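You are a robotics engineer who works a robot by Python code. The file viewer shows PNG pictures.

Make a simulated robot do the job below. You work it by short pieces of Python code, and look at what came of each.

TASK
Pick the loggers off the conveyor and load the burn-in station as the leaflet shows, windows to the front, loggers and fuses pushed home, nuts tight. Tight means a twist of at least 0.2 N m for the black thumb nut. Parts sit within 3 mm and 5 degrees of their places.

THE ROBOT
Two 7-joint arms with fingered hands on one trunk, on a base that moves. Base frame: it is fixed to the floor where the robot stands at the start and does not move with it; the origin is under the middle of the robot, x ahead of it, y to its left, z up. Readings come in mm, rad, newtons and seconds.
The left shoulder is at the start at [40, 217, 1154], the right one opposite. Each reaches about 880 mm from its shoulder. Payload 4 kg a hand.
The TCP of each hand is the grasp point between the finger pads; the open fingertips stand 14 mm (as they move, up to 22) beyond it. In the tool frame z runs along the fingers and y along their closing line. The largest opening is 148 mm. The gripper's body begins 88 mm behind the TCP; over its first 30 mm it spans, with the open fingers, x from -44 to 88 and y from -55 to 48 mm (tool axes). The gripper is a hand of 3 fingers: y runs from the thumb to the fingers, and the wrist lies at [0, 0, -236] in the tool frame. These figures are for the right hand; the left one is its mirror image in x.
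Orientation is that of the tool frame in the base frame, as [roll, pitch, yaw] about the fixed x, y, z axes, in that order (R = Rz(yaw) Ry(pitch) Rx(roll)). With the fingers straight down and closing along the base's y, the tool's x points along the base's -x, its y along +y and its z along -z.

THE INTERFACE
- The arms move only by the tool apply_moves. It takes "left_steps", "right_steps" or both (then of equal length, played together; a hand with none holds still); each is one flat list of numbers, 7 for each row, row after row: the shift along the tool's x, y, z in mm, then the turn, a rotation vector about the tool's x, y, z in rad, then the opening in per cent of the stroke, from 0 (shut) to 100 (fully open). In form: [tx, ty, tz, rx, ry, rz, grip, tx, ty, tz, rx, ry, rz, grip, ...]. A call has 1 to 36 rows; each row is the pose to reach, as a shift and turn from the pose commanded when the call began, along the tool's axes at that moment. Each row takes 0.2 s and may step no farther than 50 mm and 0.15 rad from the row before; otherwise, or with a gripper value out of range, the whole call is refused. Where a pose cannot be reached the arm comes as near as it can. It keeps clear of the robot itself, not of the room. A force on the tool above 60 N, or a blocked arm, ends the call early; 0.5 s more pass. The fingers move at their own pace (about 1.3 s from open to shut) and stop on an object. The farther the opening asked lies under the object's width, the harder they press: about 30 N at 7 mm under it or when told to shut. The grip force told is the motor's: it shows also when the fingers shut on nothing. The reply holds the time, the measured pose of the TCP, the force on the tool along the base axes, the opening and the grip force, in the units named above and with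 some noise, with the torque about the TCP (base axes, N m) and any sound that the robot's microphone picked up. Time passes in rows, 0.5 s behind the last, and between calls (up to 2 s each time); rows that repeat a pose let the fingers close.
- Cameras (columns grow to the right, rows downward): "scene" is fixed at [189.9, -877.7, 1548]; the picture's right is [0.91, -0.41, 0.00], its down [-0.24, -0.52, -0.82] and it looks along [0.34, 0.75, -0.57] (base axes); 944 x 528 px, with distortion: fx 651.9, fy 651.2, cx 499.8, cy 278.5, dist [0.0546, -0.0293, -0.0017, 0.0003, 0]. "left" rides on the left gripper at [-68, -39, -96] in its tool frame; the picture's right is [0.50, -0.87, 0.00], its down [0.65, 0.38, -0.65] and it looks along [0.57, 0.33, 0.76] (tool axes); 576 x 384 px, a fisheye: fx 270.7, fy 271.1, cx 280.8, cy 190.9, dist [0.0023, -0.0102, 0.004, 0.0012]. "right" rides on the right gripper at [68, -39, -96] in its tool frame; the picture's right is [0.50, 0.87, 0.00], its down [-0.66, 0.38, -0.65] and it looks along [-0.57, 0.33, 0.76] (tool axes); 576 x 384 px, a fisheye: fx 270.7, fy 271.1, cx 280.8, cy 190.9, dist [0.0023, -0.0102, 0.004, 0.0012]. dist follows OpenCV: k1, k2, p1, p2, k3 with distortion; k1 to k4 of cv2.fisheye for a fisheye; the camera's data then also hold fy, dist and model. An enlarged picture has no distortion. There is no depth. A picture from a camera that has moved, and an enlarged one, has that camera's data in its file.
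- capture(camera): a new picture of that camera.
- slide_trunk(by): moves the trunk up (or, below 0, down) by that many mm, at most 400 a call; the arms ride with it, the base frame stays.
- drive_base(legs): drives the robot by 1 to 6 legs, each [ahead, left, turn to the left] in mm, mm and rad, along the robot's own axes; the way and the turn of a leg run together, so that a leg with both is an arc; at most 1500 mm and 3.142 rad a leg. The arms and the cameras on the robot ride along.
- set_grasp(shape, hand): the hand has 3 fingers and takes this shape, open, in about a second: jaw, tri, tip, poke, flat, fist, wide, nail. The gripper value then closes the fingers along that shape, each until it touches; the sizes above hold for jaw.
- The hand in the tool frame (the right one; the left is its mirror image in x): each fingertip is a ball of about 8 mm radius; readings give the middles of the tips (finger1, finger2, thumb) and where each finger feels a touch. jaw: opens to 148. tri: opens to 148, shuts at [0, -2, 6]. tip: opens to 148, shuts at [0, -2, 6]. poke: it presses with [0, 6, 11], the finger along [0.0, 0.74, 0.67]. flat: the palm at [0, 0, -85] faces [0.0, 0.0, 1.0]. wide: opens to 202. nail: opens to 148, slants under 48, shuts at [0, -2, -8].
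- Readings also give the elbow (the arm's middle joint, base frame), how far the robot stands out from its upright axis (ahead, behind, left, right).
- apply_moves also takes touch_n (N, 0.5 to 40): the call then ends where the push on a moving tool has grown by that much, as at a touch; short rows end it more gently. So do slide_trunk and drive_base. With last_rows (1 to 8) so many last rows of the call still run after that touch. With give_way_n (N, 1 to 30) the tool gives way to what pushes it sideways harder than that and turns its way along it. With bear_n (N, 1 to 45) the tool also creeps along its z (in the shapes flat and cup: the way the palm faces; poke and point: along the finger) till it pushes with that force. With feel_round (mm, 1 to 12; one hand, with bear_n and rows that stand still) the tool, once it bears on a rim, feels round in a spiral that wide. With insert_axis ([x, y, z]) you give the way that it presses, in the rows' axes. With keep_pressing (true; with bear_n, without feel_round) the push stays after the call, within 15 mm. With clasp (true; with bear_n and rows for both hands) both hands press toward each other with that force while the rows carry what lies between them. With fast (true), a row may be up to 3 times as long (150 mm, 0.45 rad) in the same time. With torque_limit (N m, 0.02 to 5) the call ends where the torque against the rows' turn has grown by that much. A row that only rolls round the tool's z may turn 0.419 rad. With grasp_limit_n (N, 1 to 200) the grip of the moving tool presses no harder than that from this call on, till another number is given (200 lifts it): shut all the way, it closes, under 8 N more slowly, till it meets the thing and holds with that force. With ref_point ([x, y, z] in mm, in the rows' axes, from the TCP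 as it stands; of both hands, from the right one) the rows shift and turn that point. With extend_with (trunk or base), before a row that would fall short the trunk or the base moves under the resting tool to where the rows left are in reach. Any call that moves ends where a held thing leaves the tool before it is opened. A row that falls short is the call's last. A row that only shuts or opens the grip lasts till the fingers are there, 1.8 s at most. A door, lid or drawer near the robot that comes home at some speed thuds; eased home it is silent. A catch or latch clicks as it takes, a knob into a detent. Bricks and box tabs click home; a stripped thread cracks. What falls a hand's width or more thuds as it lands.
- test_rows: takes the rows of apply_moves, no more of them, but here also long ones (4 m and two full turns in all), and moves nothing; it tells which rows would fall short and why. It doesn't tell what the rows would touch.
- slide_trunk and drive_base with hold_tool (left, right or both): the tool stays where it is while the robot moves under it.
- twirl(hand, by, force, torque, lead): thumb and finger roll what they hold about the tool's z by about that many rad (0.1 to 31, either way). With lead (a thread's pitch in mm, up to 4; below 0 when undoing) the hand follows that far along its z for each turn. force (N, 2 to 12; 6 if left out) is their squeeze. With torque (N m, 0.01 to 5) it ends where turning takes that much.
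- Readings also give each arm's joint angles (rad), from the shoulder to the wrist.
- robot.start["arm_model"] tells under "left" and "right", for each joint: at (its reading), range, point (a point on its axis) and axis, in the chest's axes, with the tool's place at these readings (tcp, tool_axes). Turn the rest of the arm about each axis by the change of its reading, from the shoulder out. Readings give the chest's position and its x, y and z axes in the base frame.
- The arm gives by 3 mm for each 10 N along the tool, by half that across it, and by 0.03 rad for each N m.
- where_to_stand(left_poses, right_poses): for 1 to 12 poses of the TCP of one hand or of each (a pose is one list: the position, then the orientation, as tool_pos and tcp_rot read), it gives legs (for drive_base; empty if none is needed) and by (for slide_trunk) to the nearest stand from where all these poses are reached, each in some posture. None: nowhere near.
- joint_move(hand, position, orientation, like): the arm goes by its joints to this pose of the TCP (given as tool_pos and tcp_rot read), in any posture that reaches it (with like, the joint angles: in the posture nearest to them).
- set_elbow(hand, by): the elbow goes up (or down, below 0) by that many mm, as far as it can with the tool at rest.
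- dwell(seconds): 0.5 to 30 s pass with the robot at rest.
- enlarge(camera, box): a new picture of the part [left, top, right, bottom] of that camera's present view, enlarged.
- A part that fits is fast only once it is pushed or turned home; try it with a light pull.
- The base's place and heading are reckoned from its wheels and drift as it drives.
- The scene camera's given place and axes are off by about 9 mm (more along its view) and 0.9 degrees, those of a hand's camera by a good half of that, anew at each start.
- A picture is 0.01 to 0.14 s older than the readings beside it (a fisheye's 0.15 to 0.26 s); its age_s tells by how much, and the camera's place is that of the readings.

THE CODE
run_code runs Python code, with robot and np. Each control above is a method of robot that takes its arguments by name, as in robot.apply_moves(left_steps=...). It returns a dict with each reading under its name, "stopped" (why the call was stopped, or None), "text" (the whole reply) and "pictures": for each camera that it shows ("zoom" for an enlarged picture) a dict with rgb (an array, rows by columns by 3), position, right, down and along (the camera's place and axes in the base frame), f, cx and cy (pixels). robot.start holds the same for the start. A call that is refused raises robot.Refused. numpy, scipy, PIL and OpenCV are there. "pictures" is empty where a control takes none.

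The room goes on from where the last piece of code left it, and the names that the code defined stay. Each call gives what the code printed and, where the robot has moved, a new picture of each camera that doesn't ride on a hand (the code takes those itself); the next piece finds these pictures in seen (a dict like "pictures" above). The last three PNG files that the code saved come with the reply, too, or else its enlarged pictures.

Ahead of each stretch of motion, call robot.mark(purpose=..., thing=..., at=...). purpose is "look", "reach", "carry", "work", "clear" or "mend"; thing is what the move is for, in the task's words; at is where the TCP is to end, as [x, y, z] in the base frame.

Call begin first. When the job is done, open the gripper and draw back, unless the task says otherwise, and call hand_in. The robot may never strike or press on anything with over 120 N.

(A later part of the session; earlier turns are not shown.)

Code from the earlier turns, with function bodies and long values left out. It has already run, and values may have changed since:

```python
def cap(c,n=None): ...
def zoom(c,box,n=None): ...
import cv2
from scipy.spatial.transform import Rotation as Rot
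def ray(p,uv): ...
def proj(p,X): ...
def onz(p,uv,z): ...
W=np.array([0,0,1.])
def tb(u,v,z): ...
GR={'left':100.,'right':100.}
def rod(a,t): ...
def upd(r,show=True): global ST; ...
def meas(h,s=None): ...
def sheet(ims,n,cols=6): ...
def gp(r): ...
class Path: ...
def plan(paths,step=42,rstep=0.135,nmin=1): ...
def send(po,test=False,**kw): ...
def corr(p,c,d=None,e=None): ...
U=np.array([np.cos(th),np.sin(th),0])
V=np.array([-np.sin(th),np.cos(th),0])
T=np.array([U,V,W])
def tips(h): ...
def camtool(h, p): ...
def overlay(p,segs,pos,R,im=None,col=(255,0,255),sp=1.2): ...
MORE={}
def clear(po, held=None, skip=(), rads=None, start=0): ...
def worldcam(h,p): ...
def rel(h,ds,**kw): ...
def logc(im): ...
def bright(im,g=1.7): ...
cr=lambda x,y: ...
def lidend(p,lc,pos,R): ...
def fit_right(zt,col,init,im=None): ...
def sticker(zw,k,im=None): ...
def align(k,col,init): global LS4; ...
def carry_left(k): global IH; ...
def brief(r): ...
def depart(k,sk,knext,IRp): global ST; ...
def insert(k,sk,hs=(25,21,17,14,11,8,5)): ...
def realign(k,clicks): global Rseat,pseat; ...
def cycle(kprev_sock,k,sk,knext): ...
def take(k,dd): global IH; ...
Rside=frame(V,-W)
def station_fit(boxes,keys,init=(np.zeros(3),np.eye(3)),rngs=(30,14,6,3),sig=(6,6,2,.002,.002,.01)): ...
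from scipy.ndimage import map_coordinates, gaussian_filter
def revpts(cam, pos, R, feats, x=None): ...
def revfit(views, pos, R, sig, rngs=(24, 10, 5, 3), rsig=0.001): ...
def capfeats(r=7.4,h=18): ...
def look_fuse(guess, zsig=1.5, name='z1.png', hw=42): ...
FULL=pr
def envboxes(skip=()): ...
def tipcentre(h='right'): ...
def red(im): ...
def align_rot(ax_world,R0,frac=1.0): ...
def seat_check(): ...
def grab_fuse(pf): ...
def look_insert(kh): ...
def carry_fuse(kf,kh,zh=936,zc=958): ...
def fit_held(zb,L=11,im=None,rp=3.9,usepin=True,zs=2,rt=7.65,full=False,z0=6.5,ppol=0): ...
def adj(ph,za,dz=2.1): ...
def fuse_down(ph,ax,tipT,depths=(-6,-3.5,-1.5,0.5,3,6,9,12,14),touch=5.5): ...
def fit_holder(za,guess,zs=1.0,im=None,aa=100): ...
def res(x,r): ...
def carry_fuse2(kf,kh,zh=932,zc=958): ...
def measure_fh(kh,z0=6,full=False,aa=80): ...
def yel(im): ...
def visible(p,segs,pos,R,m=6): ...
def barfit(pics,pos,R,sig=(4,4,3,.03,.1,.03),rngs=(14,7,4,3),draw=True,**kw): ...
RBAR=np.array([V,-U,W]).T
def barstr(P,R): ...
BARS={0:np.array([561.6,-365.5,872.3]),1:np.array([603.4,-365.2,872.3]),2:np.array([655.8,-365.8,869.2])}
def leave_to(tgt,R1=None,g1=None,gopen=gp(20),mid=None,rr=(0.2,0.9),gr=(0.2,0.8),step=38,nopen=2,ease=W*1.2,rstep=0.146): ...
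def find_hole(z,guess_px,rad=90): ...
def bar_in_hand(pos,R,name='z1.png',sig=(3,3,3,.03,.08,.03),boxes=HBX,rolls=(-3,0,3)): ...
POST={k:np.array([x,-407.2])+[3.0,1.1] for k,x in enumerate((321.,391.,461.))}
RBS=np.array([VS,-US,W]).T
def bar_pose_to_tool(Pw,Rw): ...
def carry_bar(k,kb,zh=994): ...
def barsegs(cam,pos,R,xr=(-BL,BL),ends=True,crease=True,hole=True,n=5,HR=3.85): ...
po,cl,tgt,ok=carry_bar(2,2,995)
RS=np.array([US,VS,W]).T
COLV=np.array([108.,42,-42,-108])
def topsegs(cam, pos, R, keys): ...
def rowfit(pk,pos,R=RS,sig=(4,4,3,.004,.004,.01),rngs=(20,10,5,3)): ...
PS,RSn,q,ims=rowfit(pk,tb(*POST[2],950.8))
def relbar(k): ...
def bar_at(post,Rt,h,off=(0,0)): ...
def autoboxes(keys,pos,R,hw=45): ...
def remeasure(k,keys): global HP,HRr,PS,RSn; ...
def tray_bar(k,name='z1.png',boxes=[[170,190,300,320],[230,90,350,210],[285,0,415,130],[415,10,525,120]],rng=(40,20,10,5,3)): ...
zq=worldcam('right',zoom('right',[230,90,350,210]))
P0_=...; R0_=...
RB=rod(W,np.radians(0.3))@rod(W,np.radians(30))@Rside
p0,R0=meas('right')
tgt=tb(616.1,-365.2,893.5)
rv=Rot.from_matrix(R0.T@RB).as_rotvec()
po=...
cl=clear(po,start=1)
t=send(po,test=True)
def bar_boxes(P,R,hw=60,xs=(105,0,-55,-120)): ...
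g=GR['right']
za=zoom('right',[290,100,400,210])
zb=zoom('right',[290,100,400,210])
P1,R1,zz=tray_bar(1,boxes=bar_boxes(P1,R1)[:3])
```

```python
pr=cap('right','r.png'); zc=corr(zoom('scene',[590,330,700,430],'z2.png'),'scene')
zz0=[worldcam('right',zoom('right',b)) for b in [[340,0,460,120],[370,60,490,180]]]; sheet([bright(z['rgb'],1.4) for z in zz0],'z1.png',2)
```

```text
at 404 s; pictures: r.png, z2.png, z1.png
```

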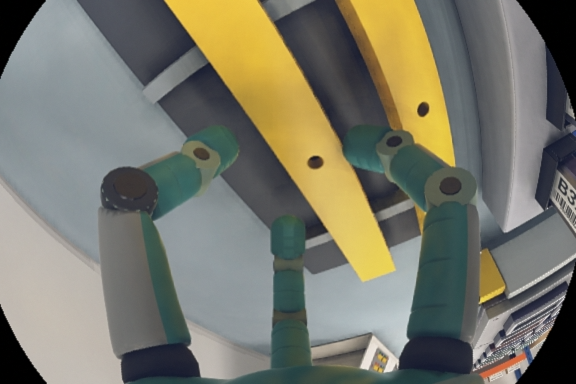

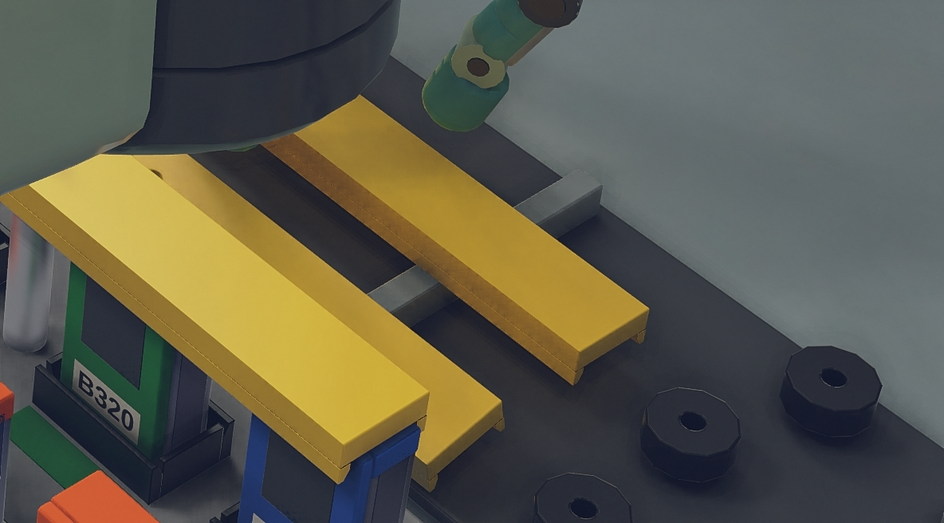

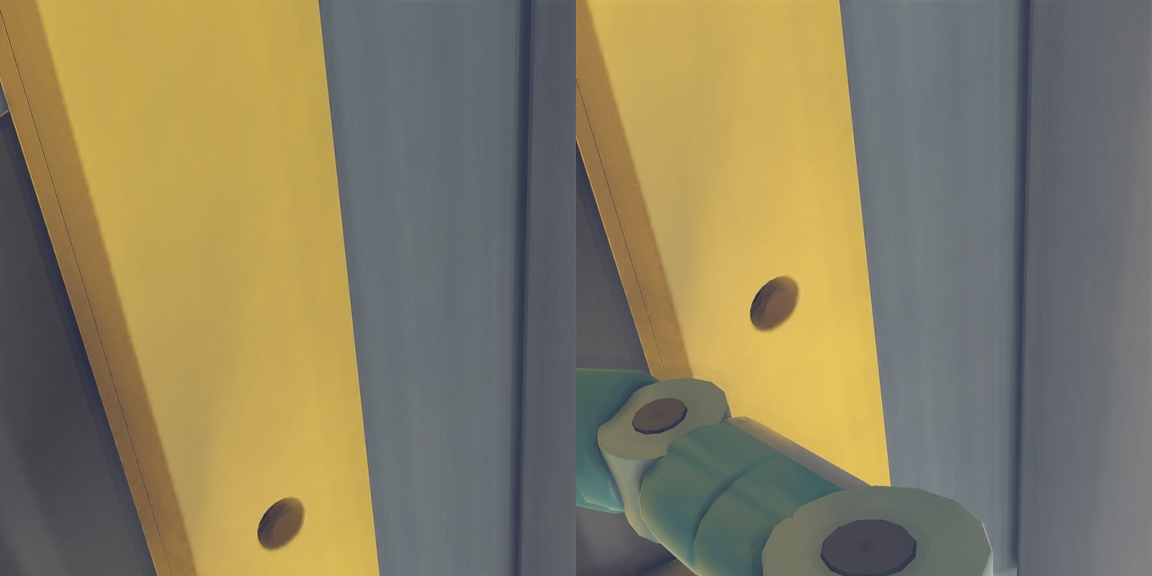

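```python
h0=onz(zz0[0],(281,523),867.5); print(T@h0)
zz0.append(worldcam('right',zoom('right',[330,0,420,90]))); zz0.append(worldcam('right',zoom('right',[380,170,480,270])))
P0_,R0_,q,im=barfit(zz0,h0,rod(V,np.radians(-12))@RBAR,sig=(4,4,2,.005,.03,.03),rngs=(24,12,6,3)); print(barstr(P0_,R0_),q); sheet(im,'z1.png',2)
zw_=worldcam('right',zoom('right',[420,20,560,160],'z2.png'))
for uv in [(525,20),(518,400)]: print('wall foot',T@onz(zz0[0],uv,845.5),T@onz(zz0[0],uv,848))
```

```text
[ 547.78 -364.15  867.5 ]
uvz [ 547.3 -363.   865.8] yaw 0.31 pitch(+V up) 0.03 roll(top to +U) -14.10 ['100/0.1 100/0.1 100/0.2 100/0.2 100/0.0 100/-0.7 100/0.0 100/0.3 100/-0.5 100/-0.0 100/0.3 100/0.3 100/0.2 100/0.2 100/0.0 100/0.1 100/0.4 100/-0.0', '100/-0.5 100/0.3 68/0.4 58/-1.0 55/0.4 0/9.0 0/-2.0 100/0.2 100/0.3 100/-0.4 100/0.1 100/0.1 100/0.2 100/0.3 100/0.3 100/0.1 100/-0.0 100/0.5 100/0.5', '100/-0.2 100/-0.6 100/0.4 100/-0.2', '22/0.3 13/0.3 10/-2.6 0/9.0 81/0.4 2/-1.1 0/9.0 0/9.0']
wall foot [ 503.69 -402.97  845.5 ] [ 505.23 -403.59  848.  ]
wall foot [ 503.21 -352.24  845.5 ] [ 504.76 -353.83  848.  ]
at 404 s; pictures: z1.png, z2.png
```

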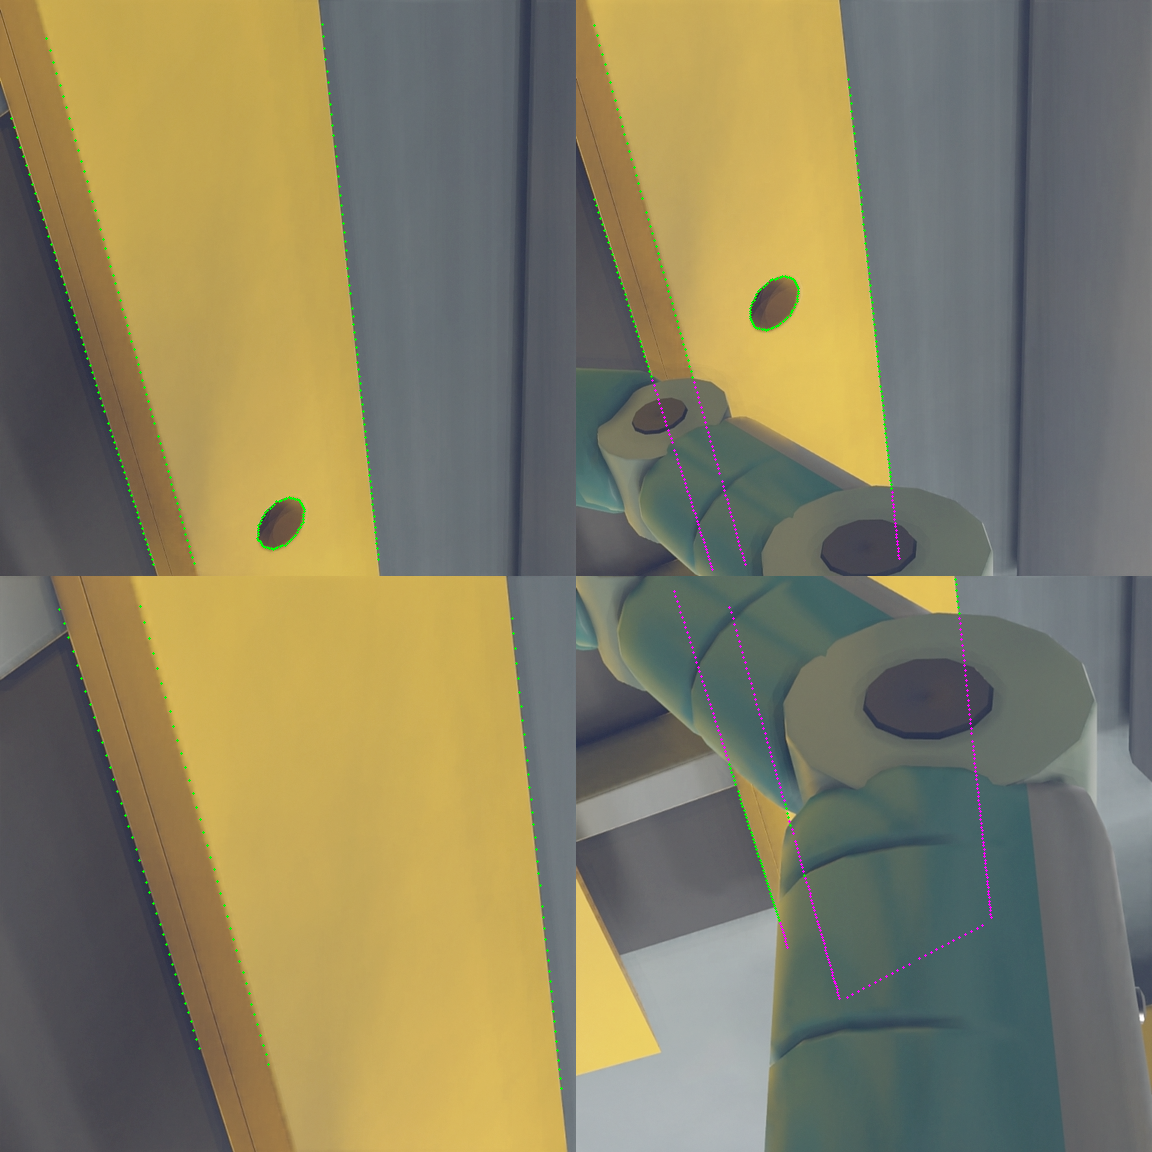

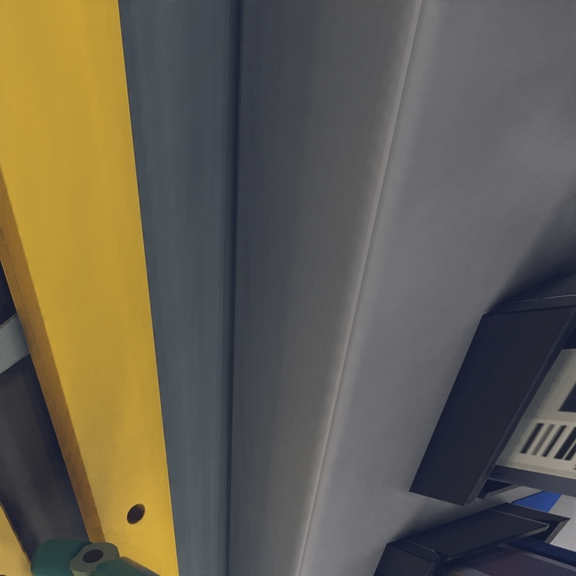

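```python
zt=camtool('right',zb); e1=np.array([np.cos(np.pi/6),0.5,0]); l1=np.array([0.5,-np.cos(np.pi/6),0])
def onplane(uv,off):
    o,d=ray(zt,uv); o=o-[1.7,2.0,0]; X=o+d*(off-o@l1)/(d@l1); return np.round([X@e1,X[2]],1)
print('DIP centre (r,z)',onplane((525,229),9),'disc ends',onplane((480,245),9),onplane((571,215),9),'housing',onplane((424,255),9),onplane((530,173),9),onplane((500,300),9))
MORE['bar0']=(tb(548.5,-363,859.5),(15.5,125,9.5)); BARS[0]=T@P0_
robot.mark(purpose='reach',thing='yellow bar',at=[float(x) for x in tb(620.6,-363.4,868.3)])
g=GR['right']; gc=gp(22)
r=rel('right',[(tb(-2.6,0,-3),g),(tb(-2.8,0,-9.3),g)]+[(tb(-2.8,0,-9.3),gc)]*5,grasp_limit_n=22); tips('right')
p0,R0=meas('right'); HBX=bar_boxes(P1,R1); print(np.round(HBX))
HP,HRr=bar_in_hand(R0.T@(P1-p0),R0.T@R1,boxes=HBX[:3],rolls=(-6,-3,0,3,6)); zc=zoom('scene',[590,330,700,430],'z2.png')
```

```text
DIP centre (r,z) [ 50.1 -14.1] disc ends [ 46.8 -13.6] [ 53.3 -14.8] housing [ 42.9 -11.8] [52.7 -7.5] [ 46.  -20.8]
t=406.5 stopped=None
 L [ 384.1 -108.6 1140.5] F=[-0.4  0.4 -1.2] open=54.7 gf=0.1 margin=0.46
 R [ 620.3 -363.5  869.2] F=[-0.3  0.6 -0.1] open=31.5 gf=16.9 margin=0.61
  >> left_mean force: [0.12, -0.23, -0.14]
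  >> right_mean force: [0.02, -0.03, -0.1]
right tips [[23.7, 15.5, 7.4], [-12.0, 0.6, -0.5], [-0.1, -14.8, 2.2]] {'right_touch': [[21.4, 12.5, 5.4], [-7.8, 2.6, -0.5], [4.0, -11.3, 3.8]]}
[[312. 216. 432. 336.]
 [252. 116. 372. 236.]
 [186.  15. 306. 135.]
 [ 90.   0. 210. 120.]]
in tool [13.27  6.33 -4.83] | world uvz [ 605.7 -364.8  874. ] yaw 0.09 pitch(+V up) 0.06 roll(top to +U) -9.19 ['100/0.8 100/0.7 100/-0.1 100/0.2 100/-0.0 100/-0.2', '100/-0.4 81/-1.0 100/0.1 100/0.3 100/0.8 100/0.7 100/0.5 100/0.3 100/0.3 100/0.7 100/1.0 50/2.0 83/1.7 100/1.0 100/0.1', '100/-0.2 100/-0.3'] [90, 90, 90, 90, 90]
at 407 s; pictures: scene, z1.png, z2.png
```

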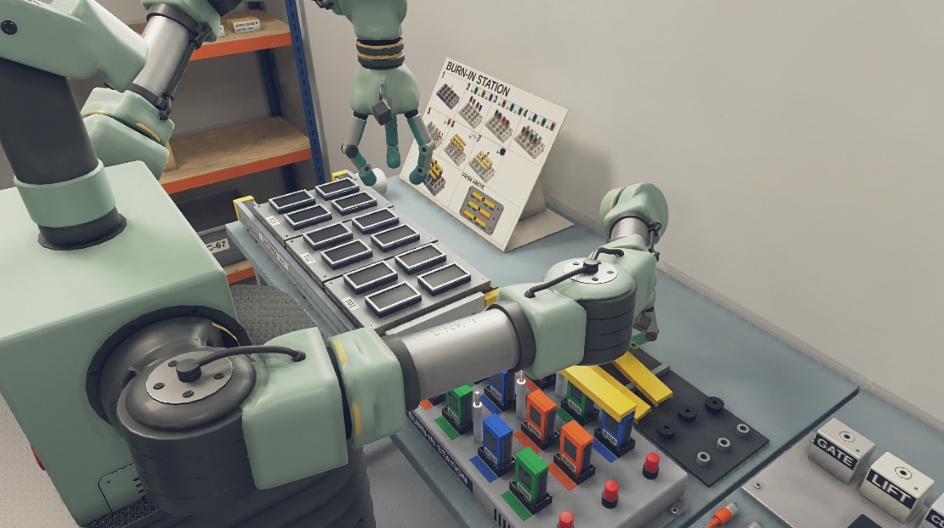

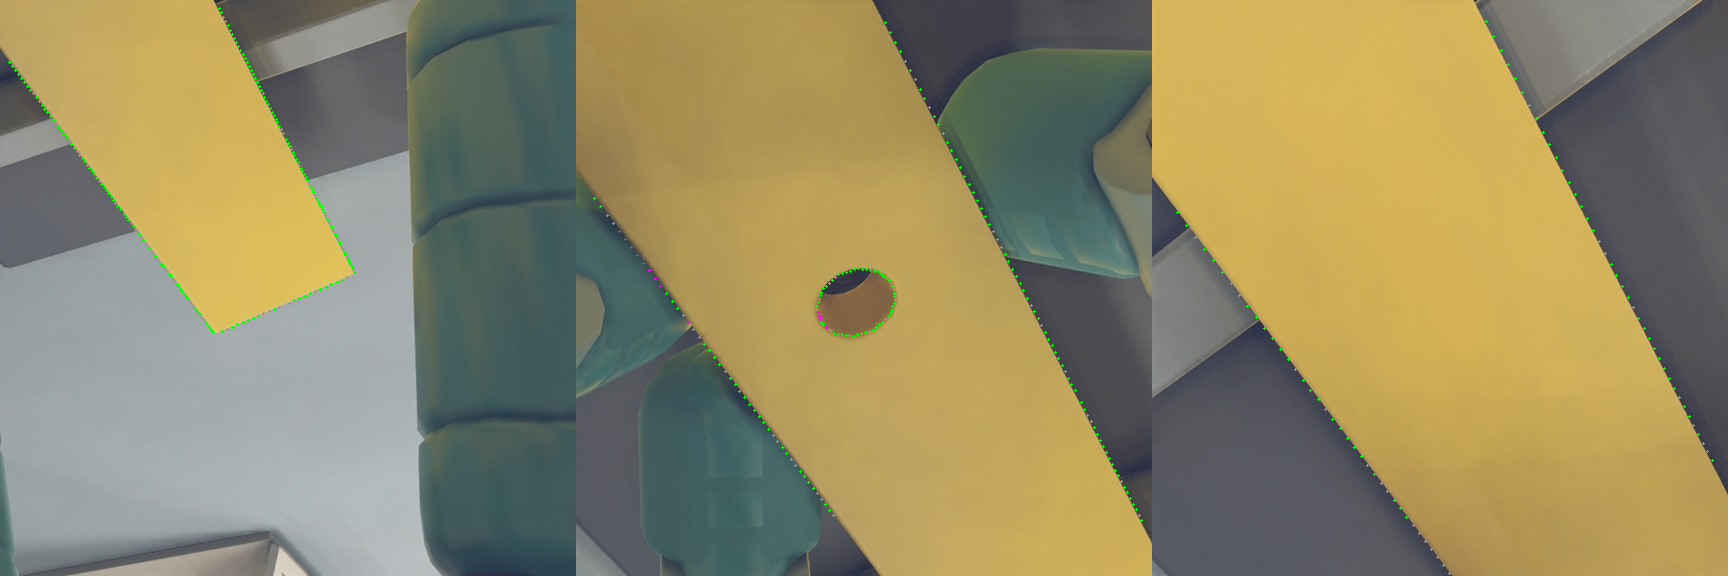

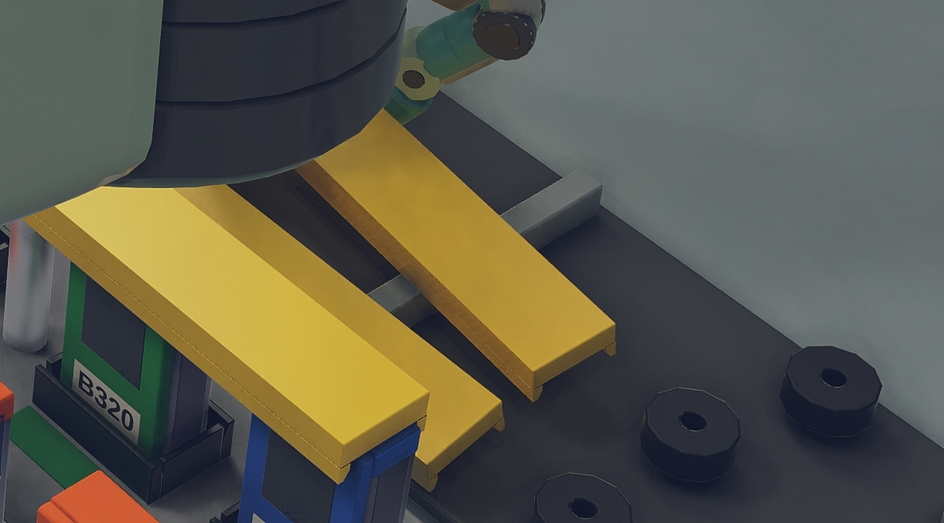

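```python
r=upd(robot.dwell(seconds=0.5),False); brief(r); tips('right')
HP,HRr=bar_in_hand(HP,HRr,boxes=HBX[:3],rolls=(-6,0,6),sig=(3,3,3,.06,.1,.1)); zc=zoom('scene',[590,330,700,430],'z2.png'); cap('right','r.png');
```

```text
t=407.0 stopped=None
 L [ 384.  -108.6 1140.5] F=[-0.5  0.6 -0.2] open=54.7 gf=0.1 margin=0.46
 R [ 620.2 -363.4  869.2] F=[0.  0.7 0.2] open=31.5 gf=15.3 margin=0.61
  >> left_mean force: [-0.32, -0.26, -0.28]
  >> right_mean force: [-0.32, 0.1, -0.16]
right tips [[25.0, 14.4, 7.1], [-11.5, 0.0, 0.2], [0.1, -15.7, 1.4]] {'right_touch': [[22.1, 11.9, 5.6], [-7.4, 3.0, 0.4], [4.2, -12.9, 2.9]]}
in tool [11.24  6.67 -4.95] | world uvz [ 607.1 -363.3  874.2] yaw -8.65 pitch(+V up) 0.06 roll(top to +U) -8.85 ['100/0.5 100/0.5 100/-0.1 100/0.2 100/0.0 100/-0.2', '100/-0.3 68/-1.1 100/0.2 100/0.4 100/0.8 100/0.8 100/0.4 100/0.4 100/0.2 100/0.5 100/0.9 100/0.5 50/2.0 66/0.8 100/0.1', '100/-0.2 100/-0.2'] [89, 89, 90]
at 407 s; pictures: scene, z1.png, z2.png, r.png
```

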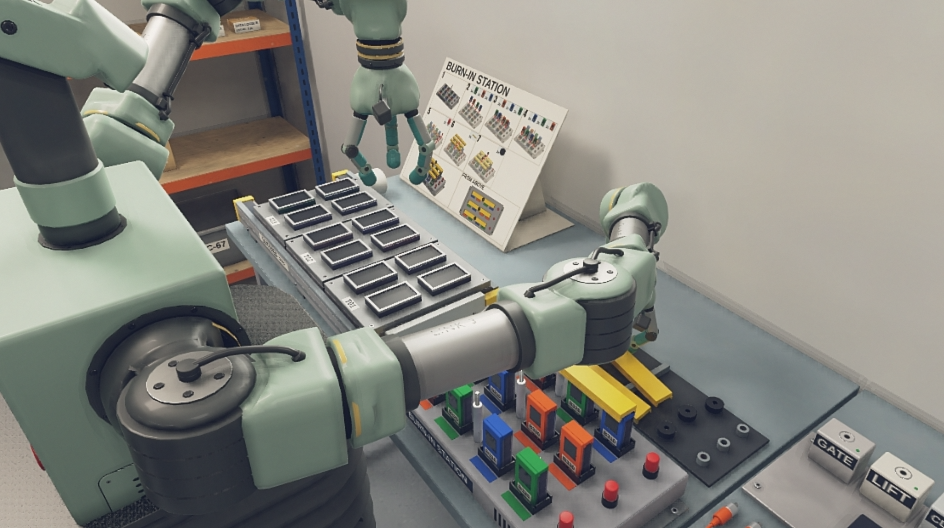

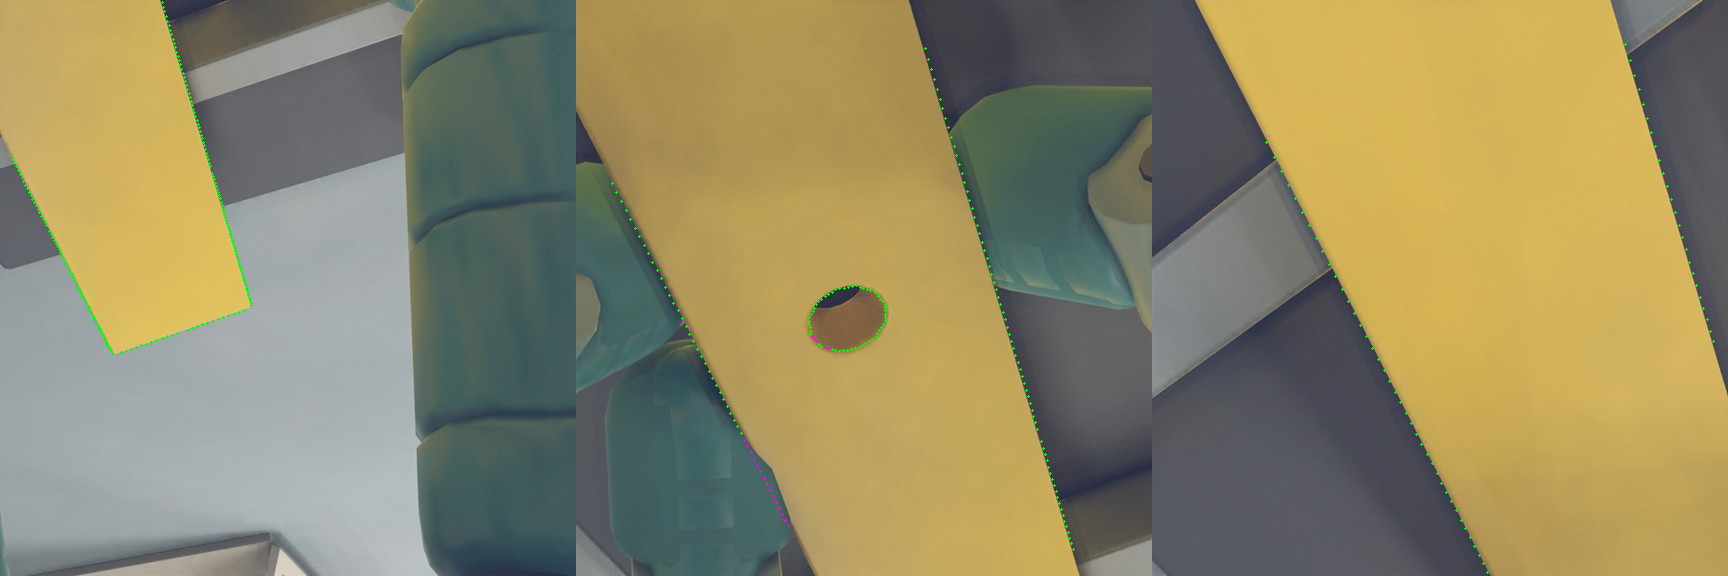

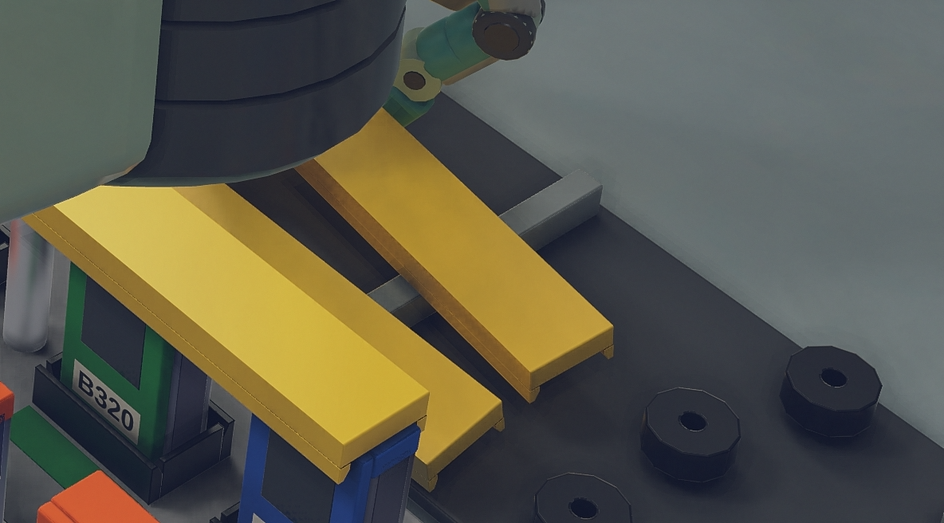

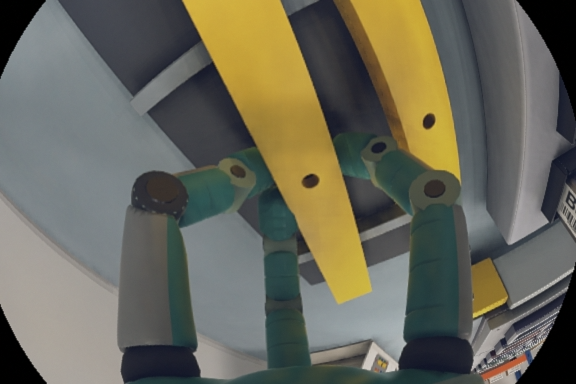

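```python
for k in range(3): POST[k]=(T@(PS+RSn@[(k-2)*70,0,0]))[:2]
print(POST)
def carry_bar(k,kb,zh=994):
    p0,R0=meas('right'); tgt,R1=bar_pose_to_tool(tb(*POST[k],zh),RBS); q=T@p0; qt=T@tgt; dz=qt[2]-zh
    pts=[p0+W*22+U*0.5,p0+W*62+U*(3 if q[0]<570 else -6),tb(q[0]-(36 if q[0]>590 else 5),q[1]-8,985+dz),tb(495,qt[1]+14,1003+dz),tb(qt[0]+40,qt[1]+2,1002+dz),tgt+W*3+U*10,tgt]
    po=plan([Path('right',pts,R1,GR['right'],rr=(0.12,0.9))],step=38)
    print([tuple(int(round(y)) for y in T@x[0]) for x in po['right']])
    MORE.pop('bar%d'%kb,None)
    cl=clear(po,held=('right',HP,HRr,(125,14.5,6.5),(0,0,-6.5)),start=1); t=send(po,test=True); print(t)
    return po,cl,tgt,t.startswith('every')
po,cl,tgt,ok=carry_bar(1,1,994); assert ok and cl>3
robot.mark(purpose='carry',thing='yellow bar',at=[float(x) for x in tgt-W*36])
r=send(po); tips('right'); pr=cap('right','r.png')
p0,R0=meas('right'); HBX=bar_boxes(p0+R0@HP,R0@HRr)
HP,HRr=bar_in_hand(HP,HRr,boxes=HBX,sig=(3,3,3,.06,.1,.1))
```

```text
{0: array([ 321.49, -406.86]), 1: array([ 391.48, -406.35]), 2: array([ 461.48, -405.84])}
[(620, -363, 880), (619, -363, 903), (610, -365, 936), (591, -369, 964), (562, -376, 981), (529, -383, 989), (496, -390, 994), (462, -398, 995), (432, -403, 993), (413, -404, 989), (403, -404, 987)]
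clearance [(3.0, 'r:post1', 10), (4.6, 'r:post2', 8), (5.9, 'held:post1', 10), (12.1, 'held:post2', 6), (16.4, 'held:bar0', 1)] rows 11
every row is in reach
Traceback (most recent call last):
  File "code169", line 11, in <module>
    po,cl,tgt,ok=carry_bar(1,1,994); assert ok and cl>3
                                            ^^^^^^^^^^^
AssertionError
at 407 s; pictures: scene
```

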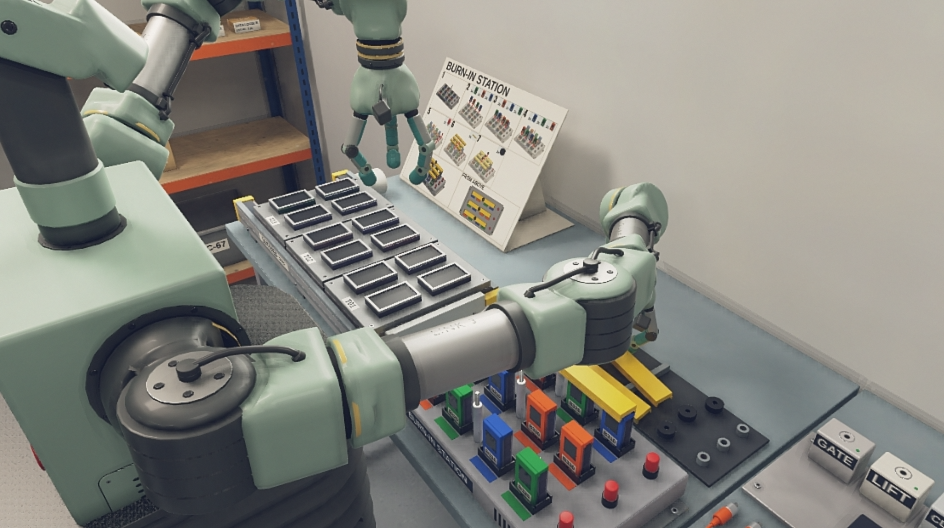

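```python
def carry_bar(k,kb,zh=997):
    p0,R0=meas('right'); tgt,R1=bar_pose_to_tool(tb(*POST[k],zh),RBS); q=T@p0; qt=T@tgt; dz=qt[2]-zh
    pts=[p0+W*22+U*0.5,p0+W*62+U*(3 if q[0]<570 else -6),tb(q[0]-(36 if q[0]>590 else 5),q[1]-8,990+dz),tb(495,qt[1]+14,1012+dz),tb(qt[0]+40,qt[1]+2,1010+dz),tgt+W*4+U*8,tgt]
    po=plan([Path('right',pts,R1,GR['right'],rr=(0.12,0.9))],step=38)
    print([tuple(int(round(y)) for y in T@x[0]) for x in po['right']])
    MORE.pop('bar%d'%kb,None)
    cl=clear(po,held=('right',HP,HRr,(125,14.5,6.5),(0,0,-6.5)),start=1); t=send(po,test=True); print(t)
    return po,cl,tgt,t.startswith('every')
po,cl,tgt,ok=carry_bar(1,1,997); assert ok and cl>4
robot.mark(purpose='carry',thing='yellow bar',at=[float(x) for x in tgt-W*39])
r=send(po); tips('right'); pr=cap('right','r.png')
p0,R0=meas('right'); HBX=bar_boxes(p0+R0@HP,R0@HRr)
HP,HRr=bar_in_hand(HP,HRr,boxes=HBX,sig=(3,3,3,.06,.1,.1))
```

```text
[(620, -363, 880), (619, -363, 903), (609, -365, 937), (592, -369, 967), (563, -376, 986), (530, -383, 996), (496, -390, 1003), (462, -398, 1004), (432, -403, 1000), (412, -404, 994), (403, -404, 990)]
clearance [(6.4, 'r:post1', 10), (8.9, 'held:post1', 10), (11.5, 'r:post2', 8), (16.7, 'held:bar0', 1), (20.5, 'held:post2', 6)] rows 11
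every row is in reach
t=410.7 stopped=None
 L [ 385.1 -108.  1139.8] F=[-0.1  0.3 -0.4] open=54.7 gf=0.1 margin=0.46
 R [ 404.  -404.9  989.5] F=[-0.6 -0.4 -1.4] open=31.7 gf=16.4 margin=0.60
right tips [[25.7, 13.8, 7.3], [-10.1, -0.8, -1.5], [0.1, -15.7, 1.4]] {'right_touch': [[22.4, 10.5, 6.6], [-6.1, 1.0, -1.3], [3.6, -12.6, 3.4]]}
in tool [12.22  4.86 -4.83] | world uvz [ 392.4 -408.9  996.2] yaw 0.60 pitch(+V up) 6.31 roll(top to +U) -0.29 ['100/0.1 100/0.2 100/0.4 100/0.4 100/-0.2 100/0.1', '100/-0.2 85/-0.9 100/-0.2 100/0.1 100/0.5 100/0.5 100/0.2 100/0.4 100/0.4 100/0.3 100/0.5 100/0.5 100/0.5 100/0.2 100/0.0', '100/-0.0 100/-0.2', '100/0.2 100/0.1'] [96, 96, 96]
at 411 s; pictures: scene, r.png, z1.png
```

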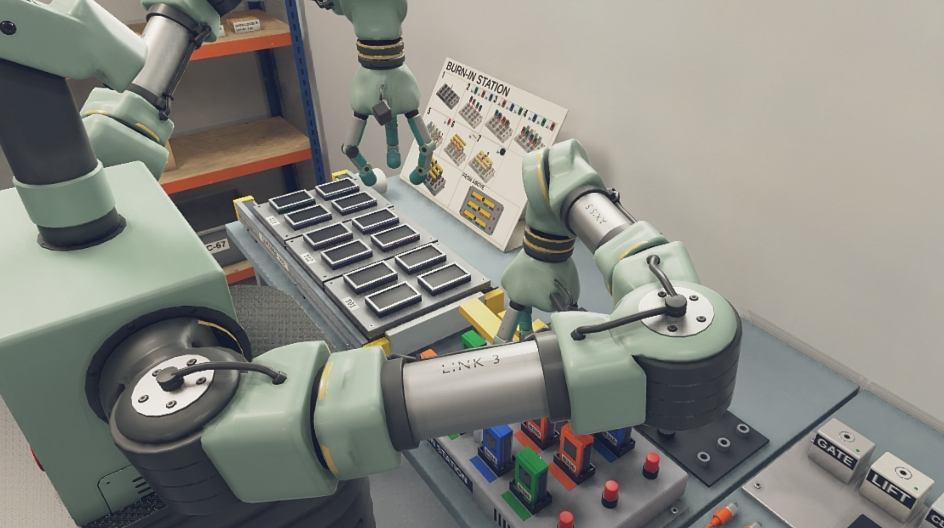

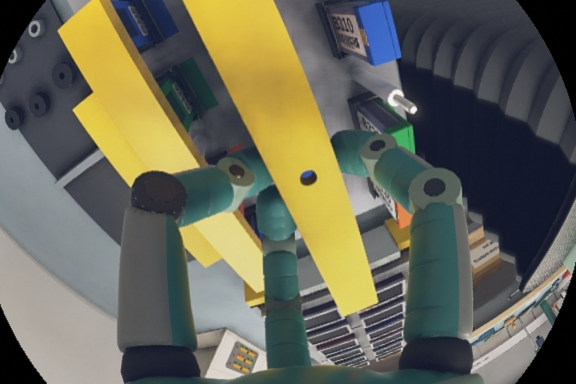

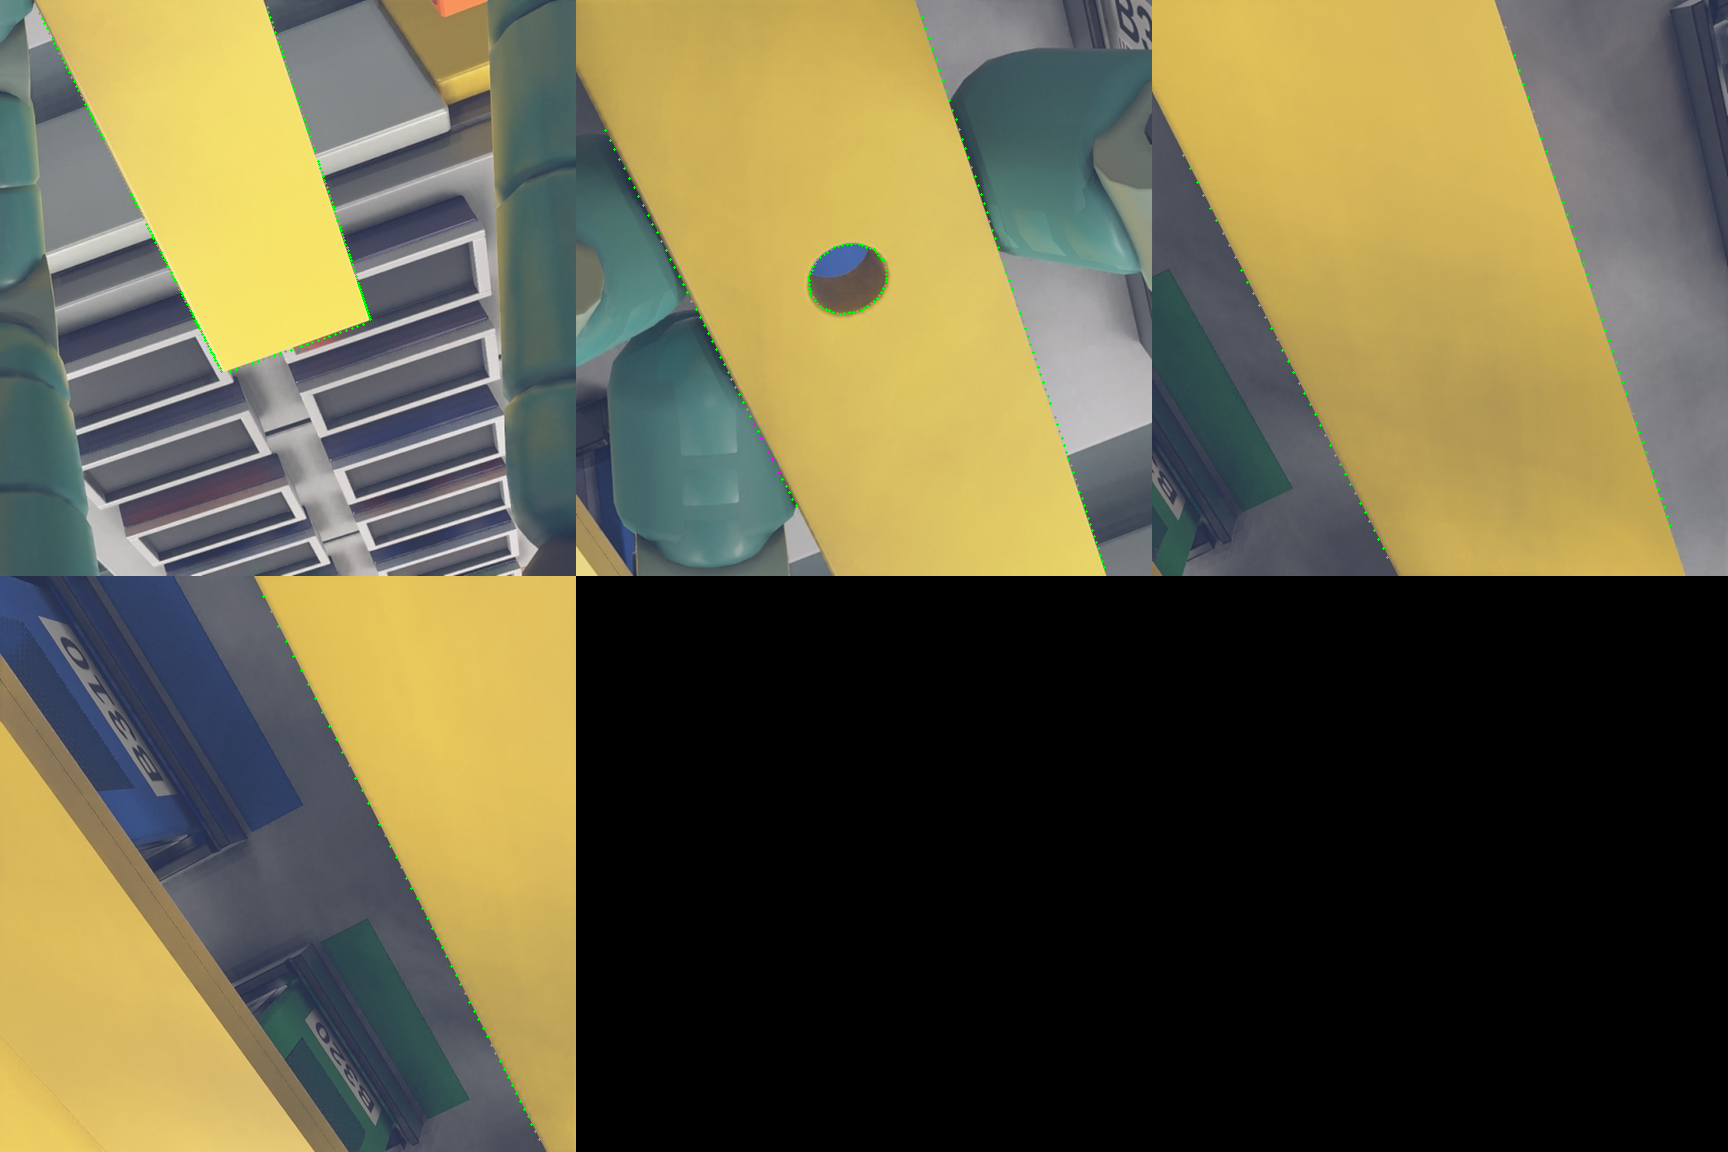

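```python
ze=worldcam('right',zoom('right',[150,0,310,16])); zl=[ze]+[worldcam('right',zoom('right',b)) for b in [[280,0,420,16],[315,0,415,100],[350,70,440,160],[370,170,450,250]]]
ims=[]
for z in zl:
    im=bright(z['rgb'],1.4)
    for j in range(4):
        sg=[(np.array(a,float),np.array(b,float)) for a,b in[((-10,-18,0),(10,-18,0)),((10,-18,0),(10,18,0)),((10,18,0),(-10,18,0)),((-10,18,0),(-10,-18,0))]]
        im=overlay(z,sg,PS+RSn@[-140,COLV[j],0],RSn,im,(255,255,255),1.0)
    ims.append(im)
sheet(ims,'z1.png',3)
```

```text
at 411 s; pictures: z1.png
```

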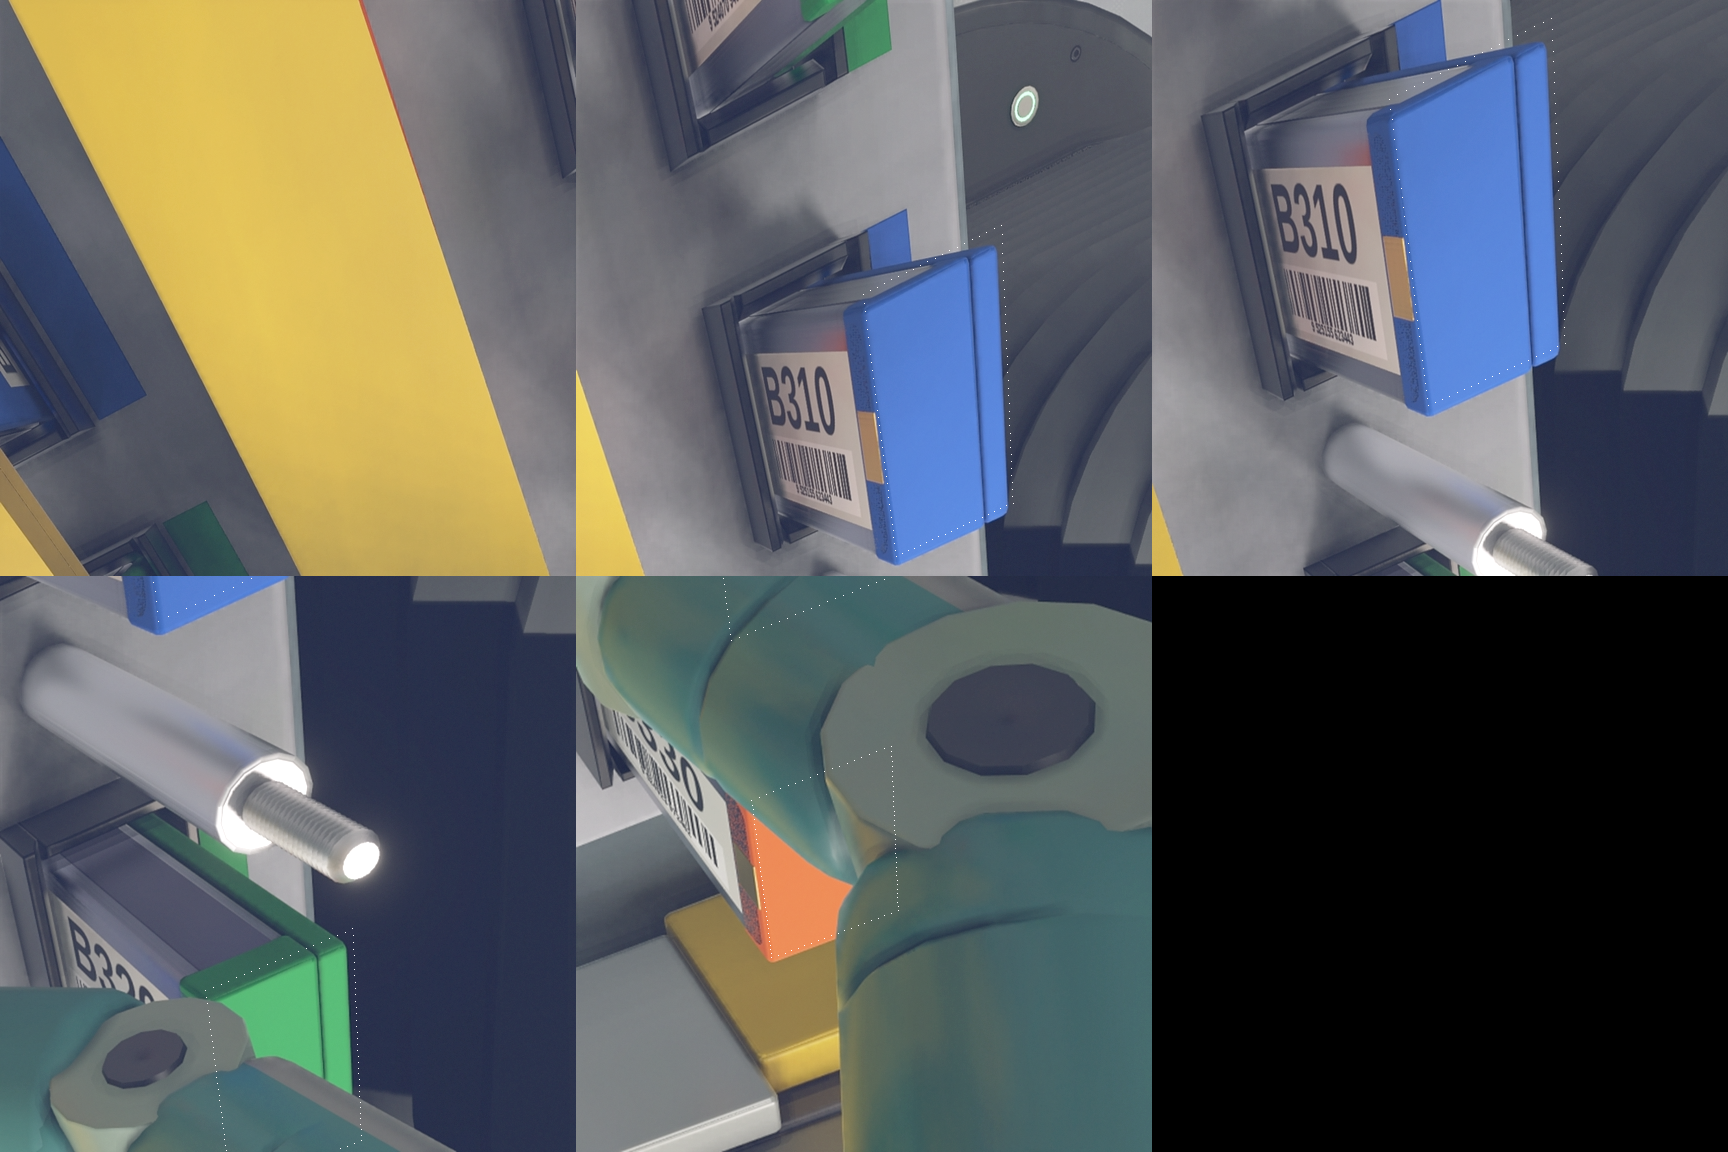

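```python
def posttop(k,PS,RSn,hw=32):
    X=PS+RSn@[(k-2)*70,0,22]; c=proj(worldcam('right',dict(FULL)),X)[0]; z=worldcam('right',zoom('right',[c[0]-hw,c[1]-hw,c[0]+hw,c[1]+hw]))
    im=bright(z['rgb'],1.2); g=gaussian_filter(z['rgb'].astype(np.float32).mean(2),1.0); c=proj(z,X)[0]
    # bright disc of the tip: template search
    an=np.linspace(0,2*np.pi,32,endpoint=False); ring=lambda r:proj(z,X+np.c_[r*np.cos(an),r*np.sin(an),0*an]@RSn.T)-c
    A,B=ring(1.65),ring(2.35); xs=np.arange(-45,45.1,0.5); G=np.stack(np.meshgrid(xs,xs),-1).reshape(-1,2)+c
    sm=lambda P:map_coordinates(g,[(G[:,None,1]+P[None,:,1]),(G[:,None,0]+P[None,:,0])],order=1,mode='nearest')
    D=sm(A)-sm(B); sc=np.minimum(np.abs(D),25).mean(1)*(np.abs(np.sign(D).mean(1))); b=G[np.argmax(sc)]
    for P in(A,B):
        for x,y in P+b: cv2.circle(im,(int(round(x)),int(round(y))),1,(255,0,255),-1)
    o,d=ray(z,b); o=RSn.T@(o-PS); d=RSn.T@d; Xs=o+d*(22-o[2])/d[2]; print('post',k,'tip rel. model',Xs-[(k-2)*70,0,22],'score %.1f'%sc.max()); return Xs,im,(z,b)
def remeasure2(k):
    global PS,RSn,HP,HRr
    pk=[(worldcam('right',zoom('right',[260,0,460,16])),[(0,3),(0,2)])]+autoboxes([(0,2),(0,1),(0,0)],PS,RSn)
    PS,RSn,q,ims=rowfit(pk,PS,RS,rngs=(24,12,6,3)); print('station',T@PS,np.degrees(T@Rot.from_matrix(RSn@RS.T).as_rotvec()),q)
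    Xs,im,_=posttop(0,PS,RSn); sheet(ims+[im],'z2.png',3)
    p0,R0=meas('right'); bx=bar_boxes(p0+R0@HP,R0@HRr)[:3]+[[110,0,350,16]]
    HP,HRr=bar_in_hand(HP,HRr,boxes=bx,rolls=(0,),sig=(3,3,3,.06,.1,.1)); return relbar(k)
post,Rt=remeasure2(1)
```

```text
station [ 463.09 -404.65  950.83] [-0.21  0.14  0.16] ['66/0.5 100/0.4 100/0.1 100/-0.1', '100/-0.1 100/0.0 100/-0.1', '71/0.8 0/9.0 0/-2.0', '0/9.0 69/-0.1 86/0.6']
post 0 tip rel. model [ 0.49 -2.02  0.  ] score 25.0
in tool [12.35  4.76 -5.07] | world uvz [ 392.4 -409.   996.5] yaw 0.59 pitch(+V up) 6.24 roll(top to +U) -0.28 ['100/0.2 100/0.1 100/0.4 100/0.3 100/-0.2 100/0.2', '100/-0.5 83/-1.5 100/-0.2 100/0.1 100/0.5 100/0.4 100/0.0 100/0.3 100/0.2 100/0.2 100/0.3 100/0.5 100/0.5 100/0.2 100/0.1', '100/-0.3 100/-0.3', '100/0.8 100/0.5 100/0.5 100/0.4'] [96]
hole bottom rel. post axis / logger top [-0.76 -3.1  37.51] turn needed (about u,v,z) [-6.46  0.47 -0.13]
at 411 s; pictures: z2.png, z1.png
```

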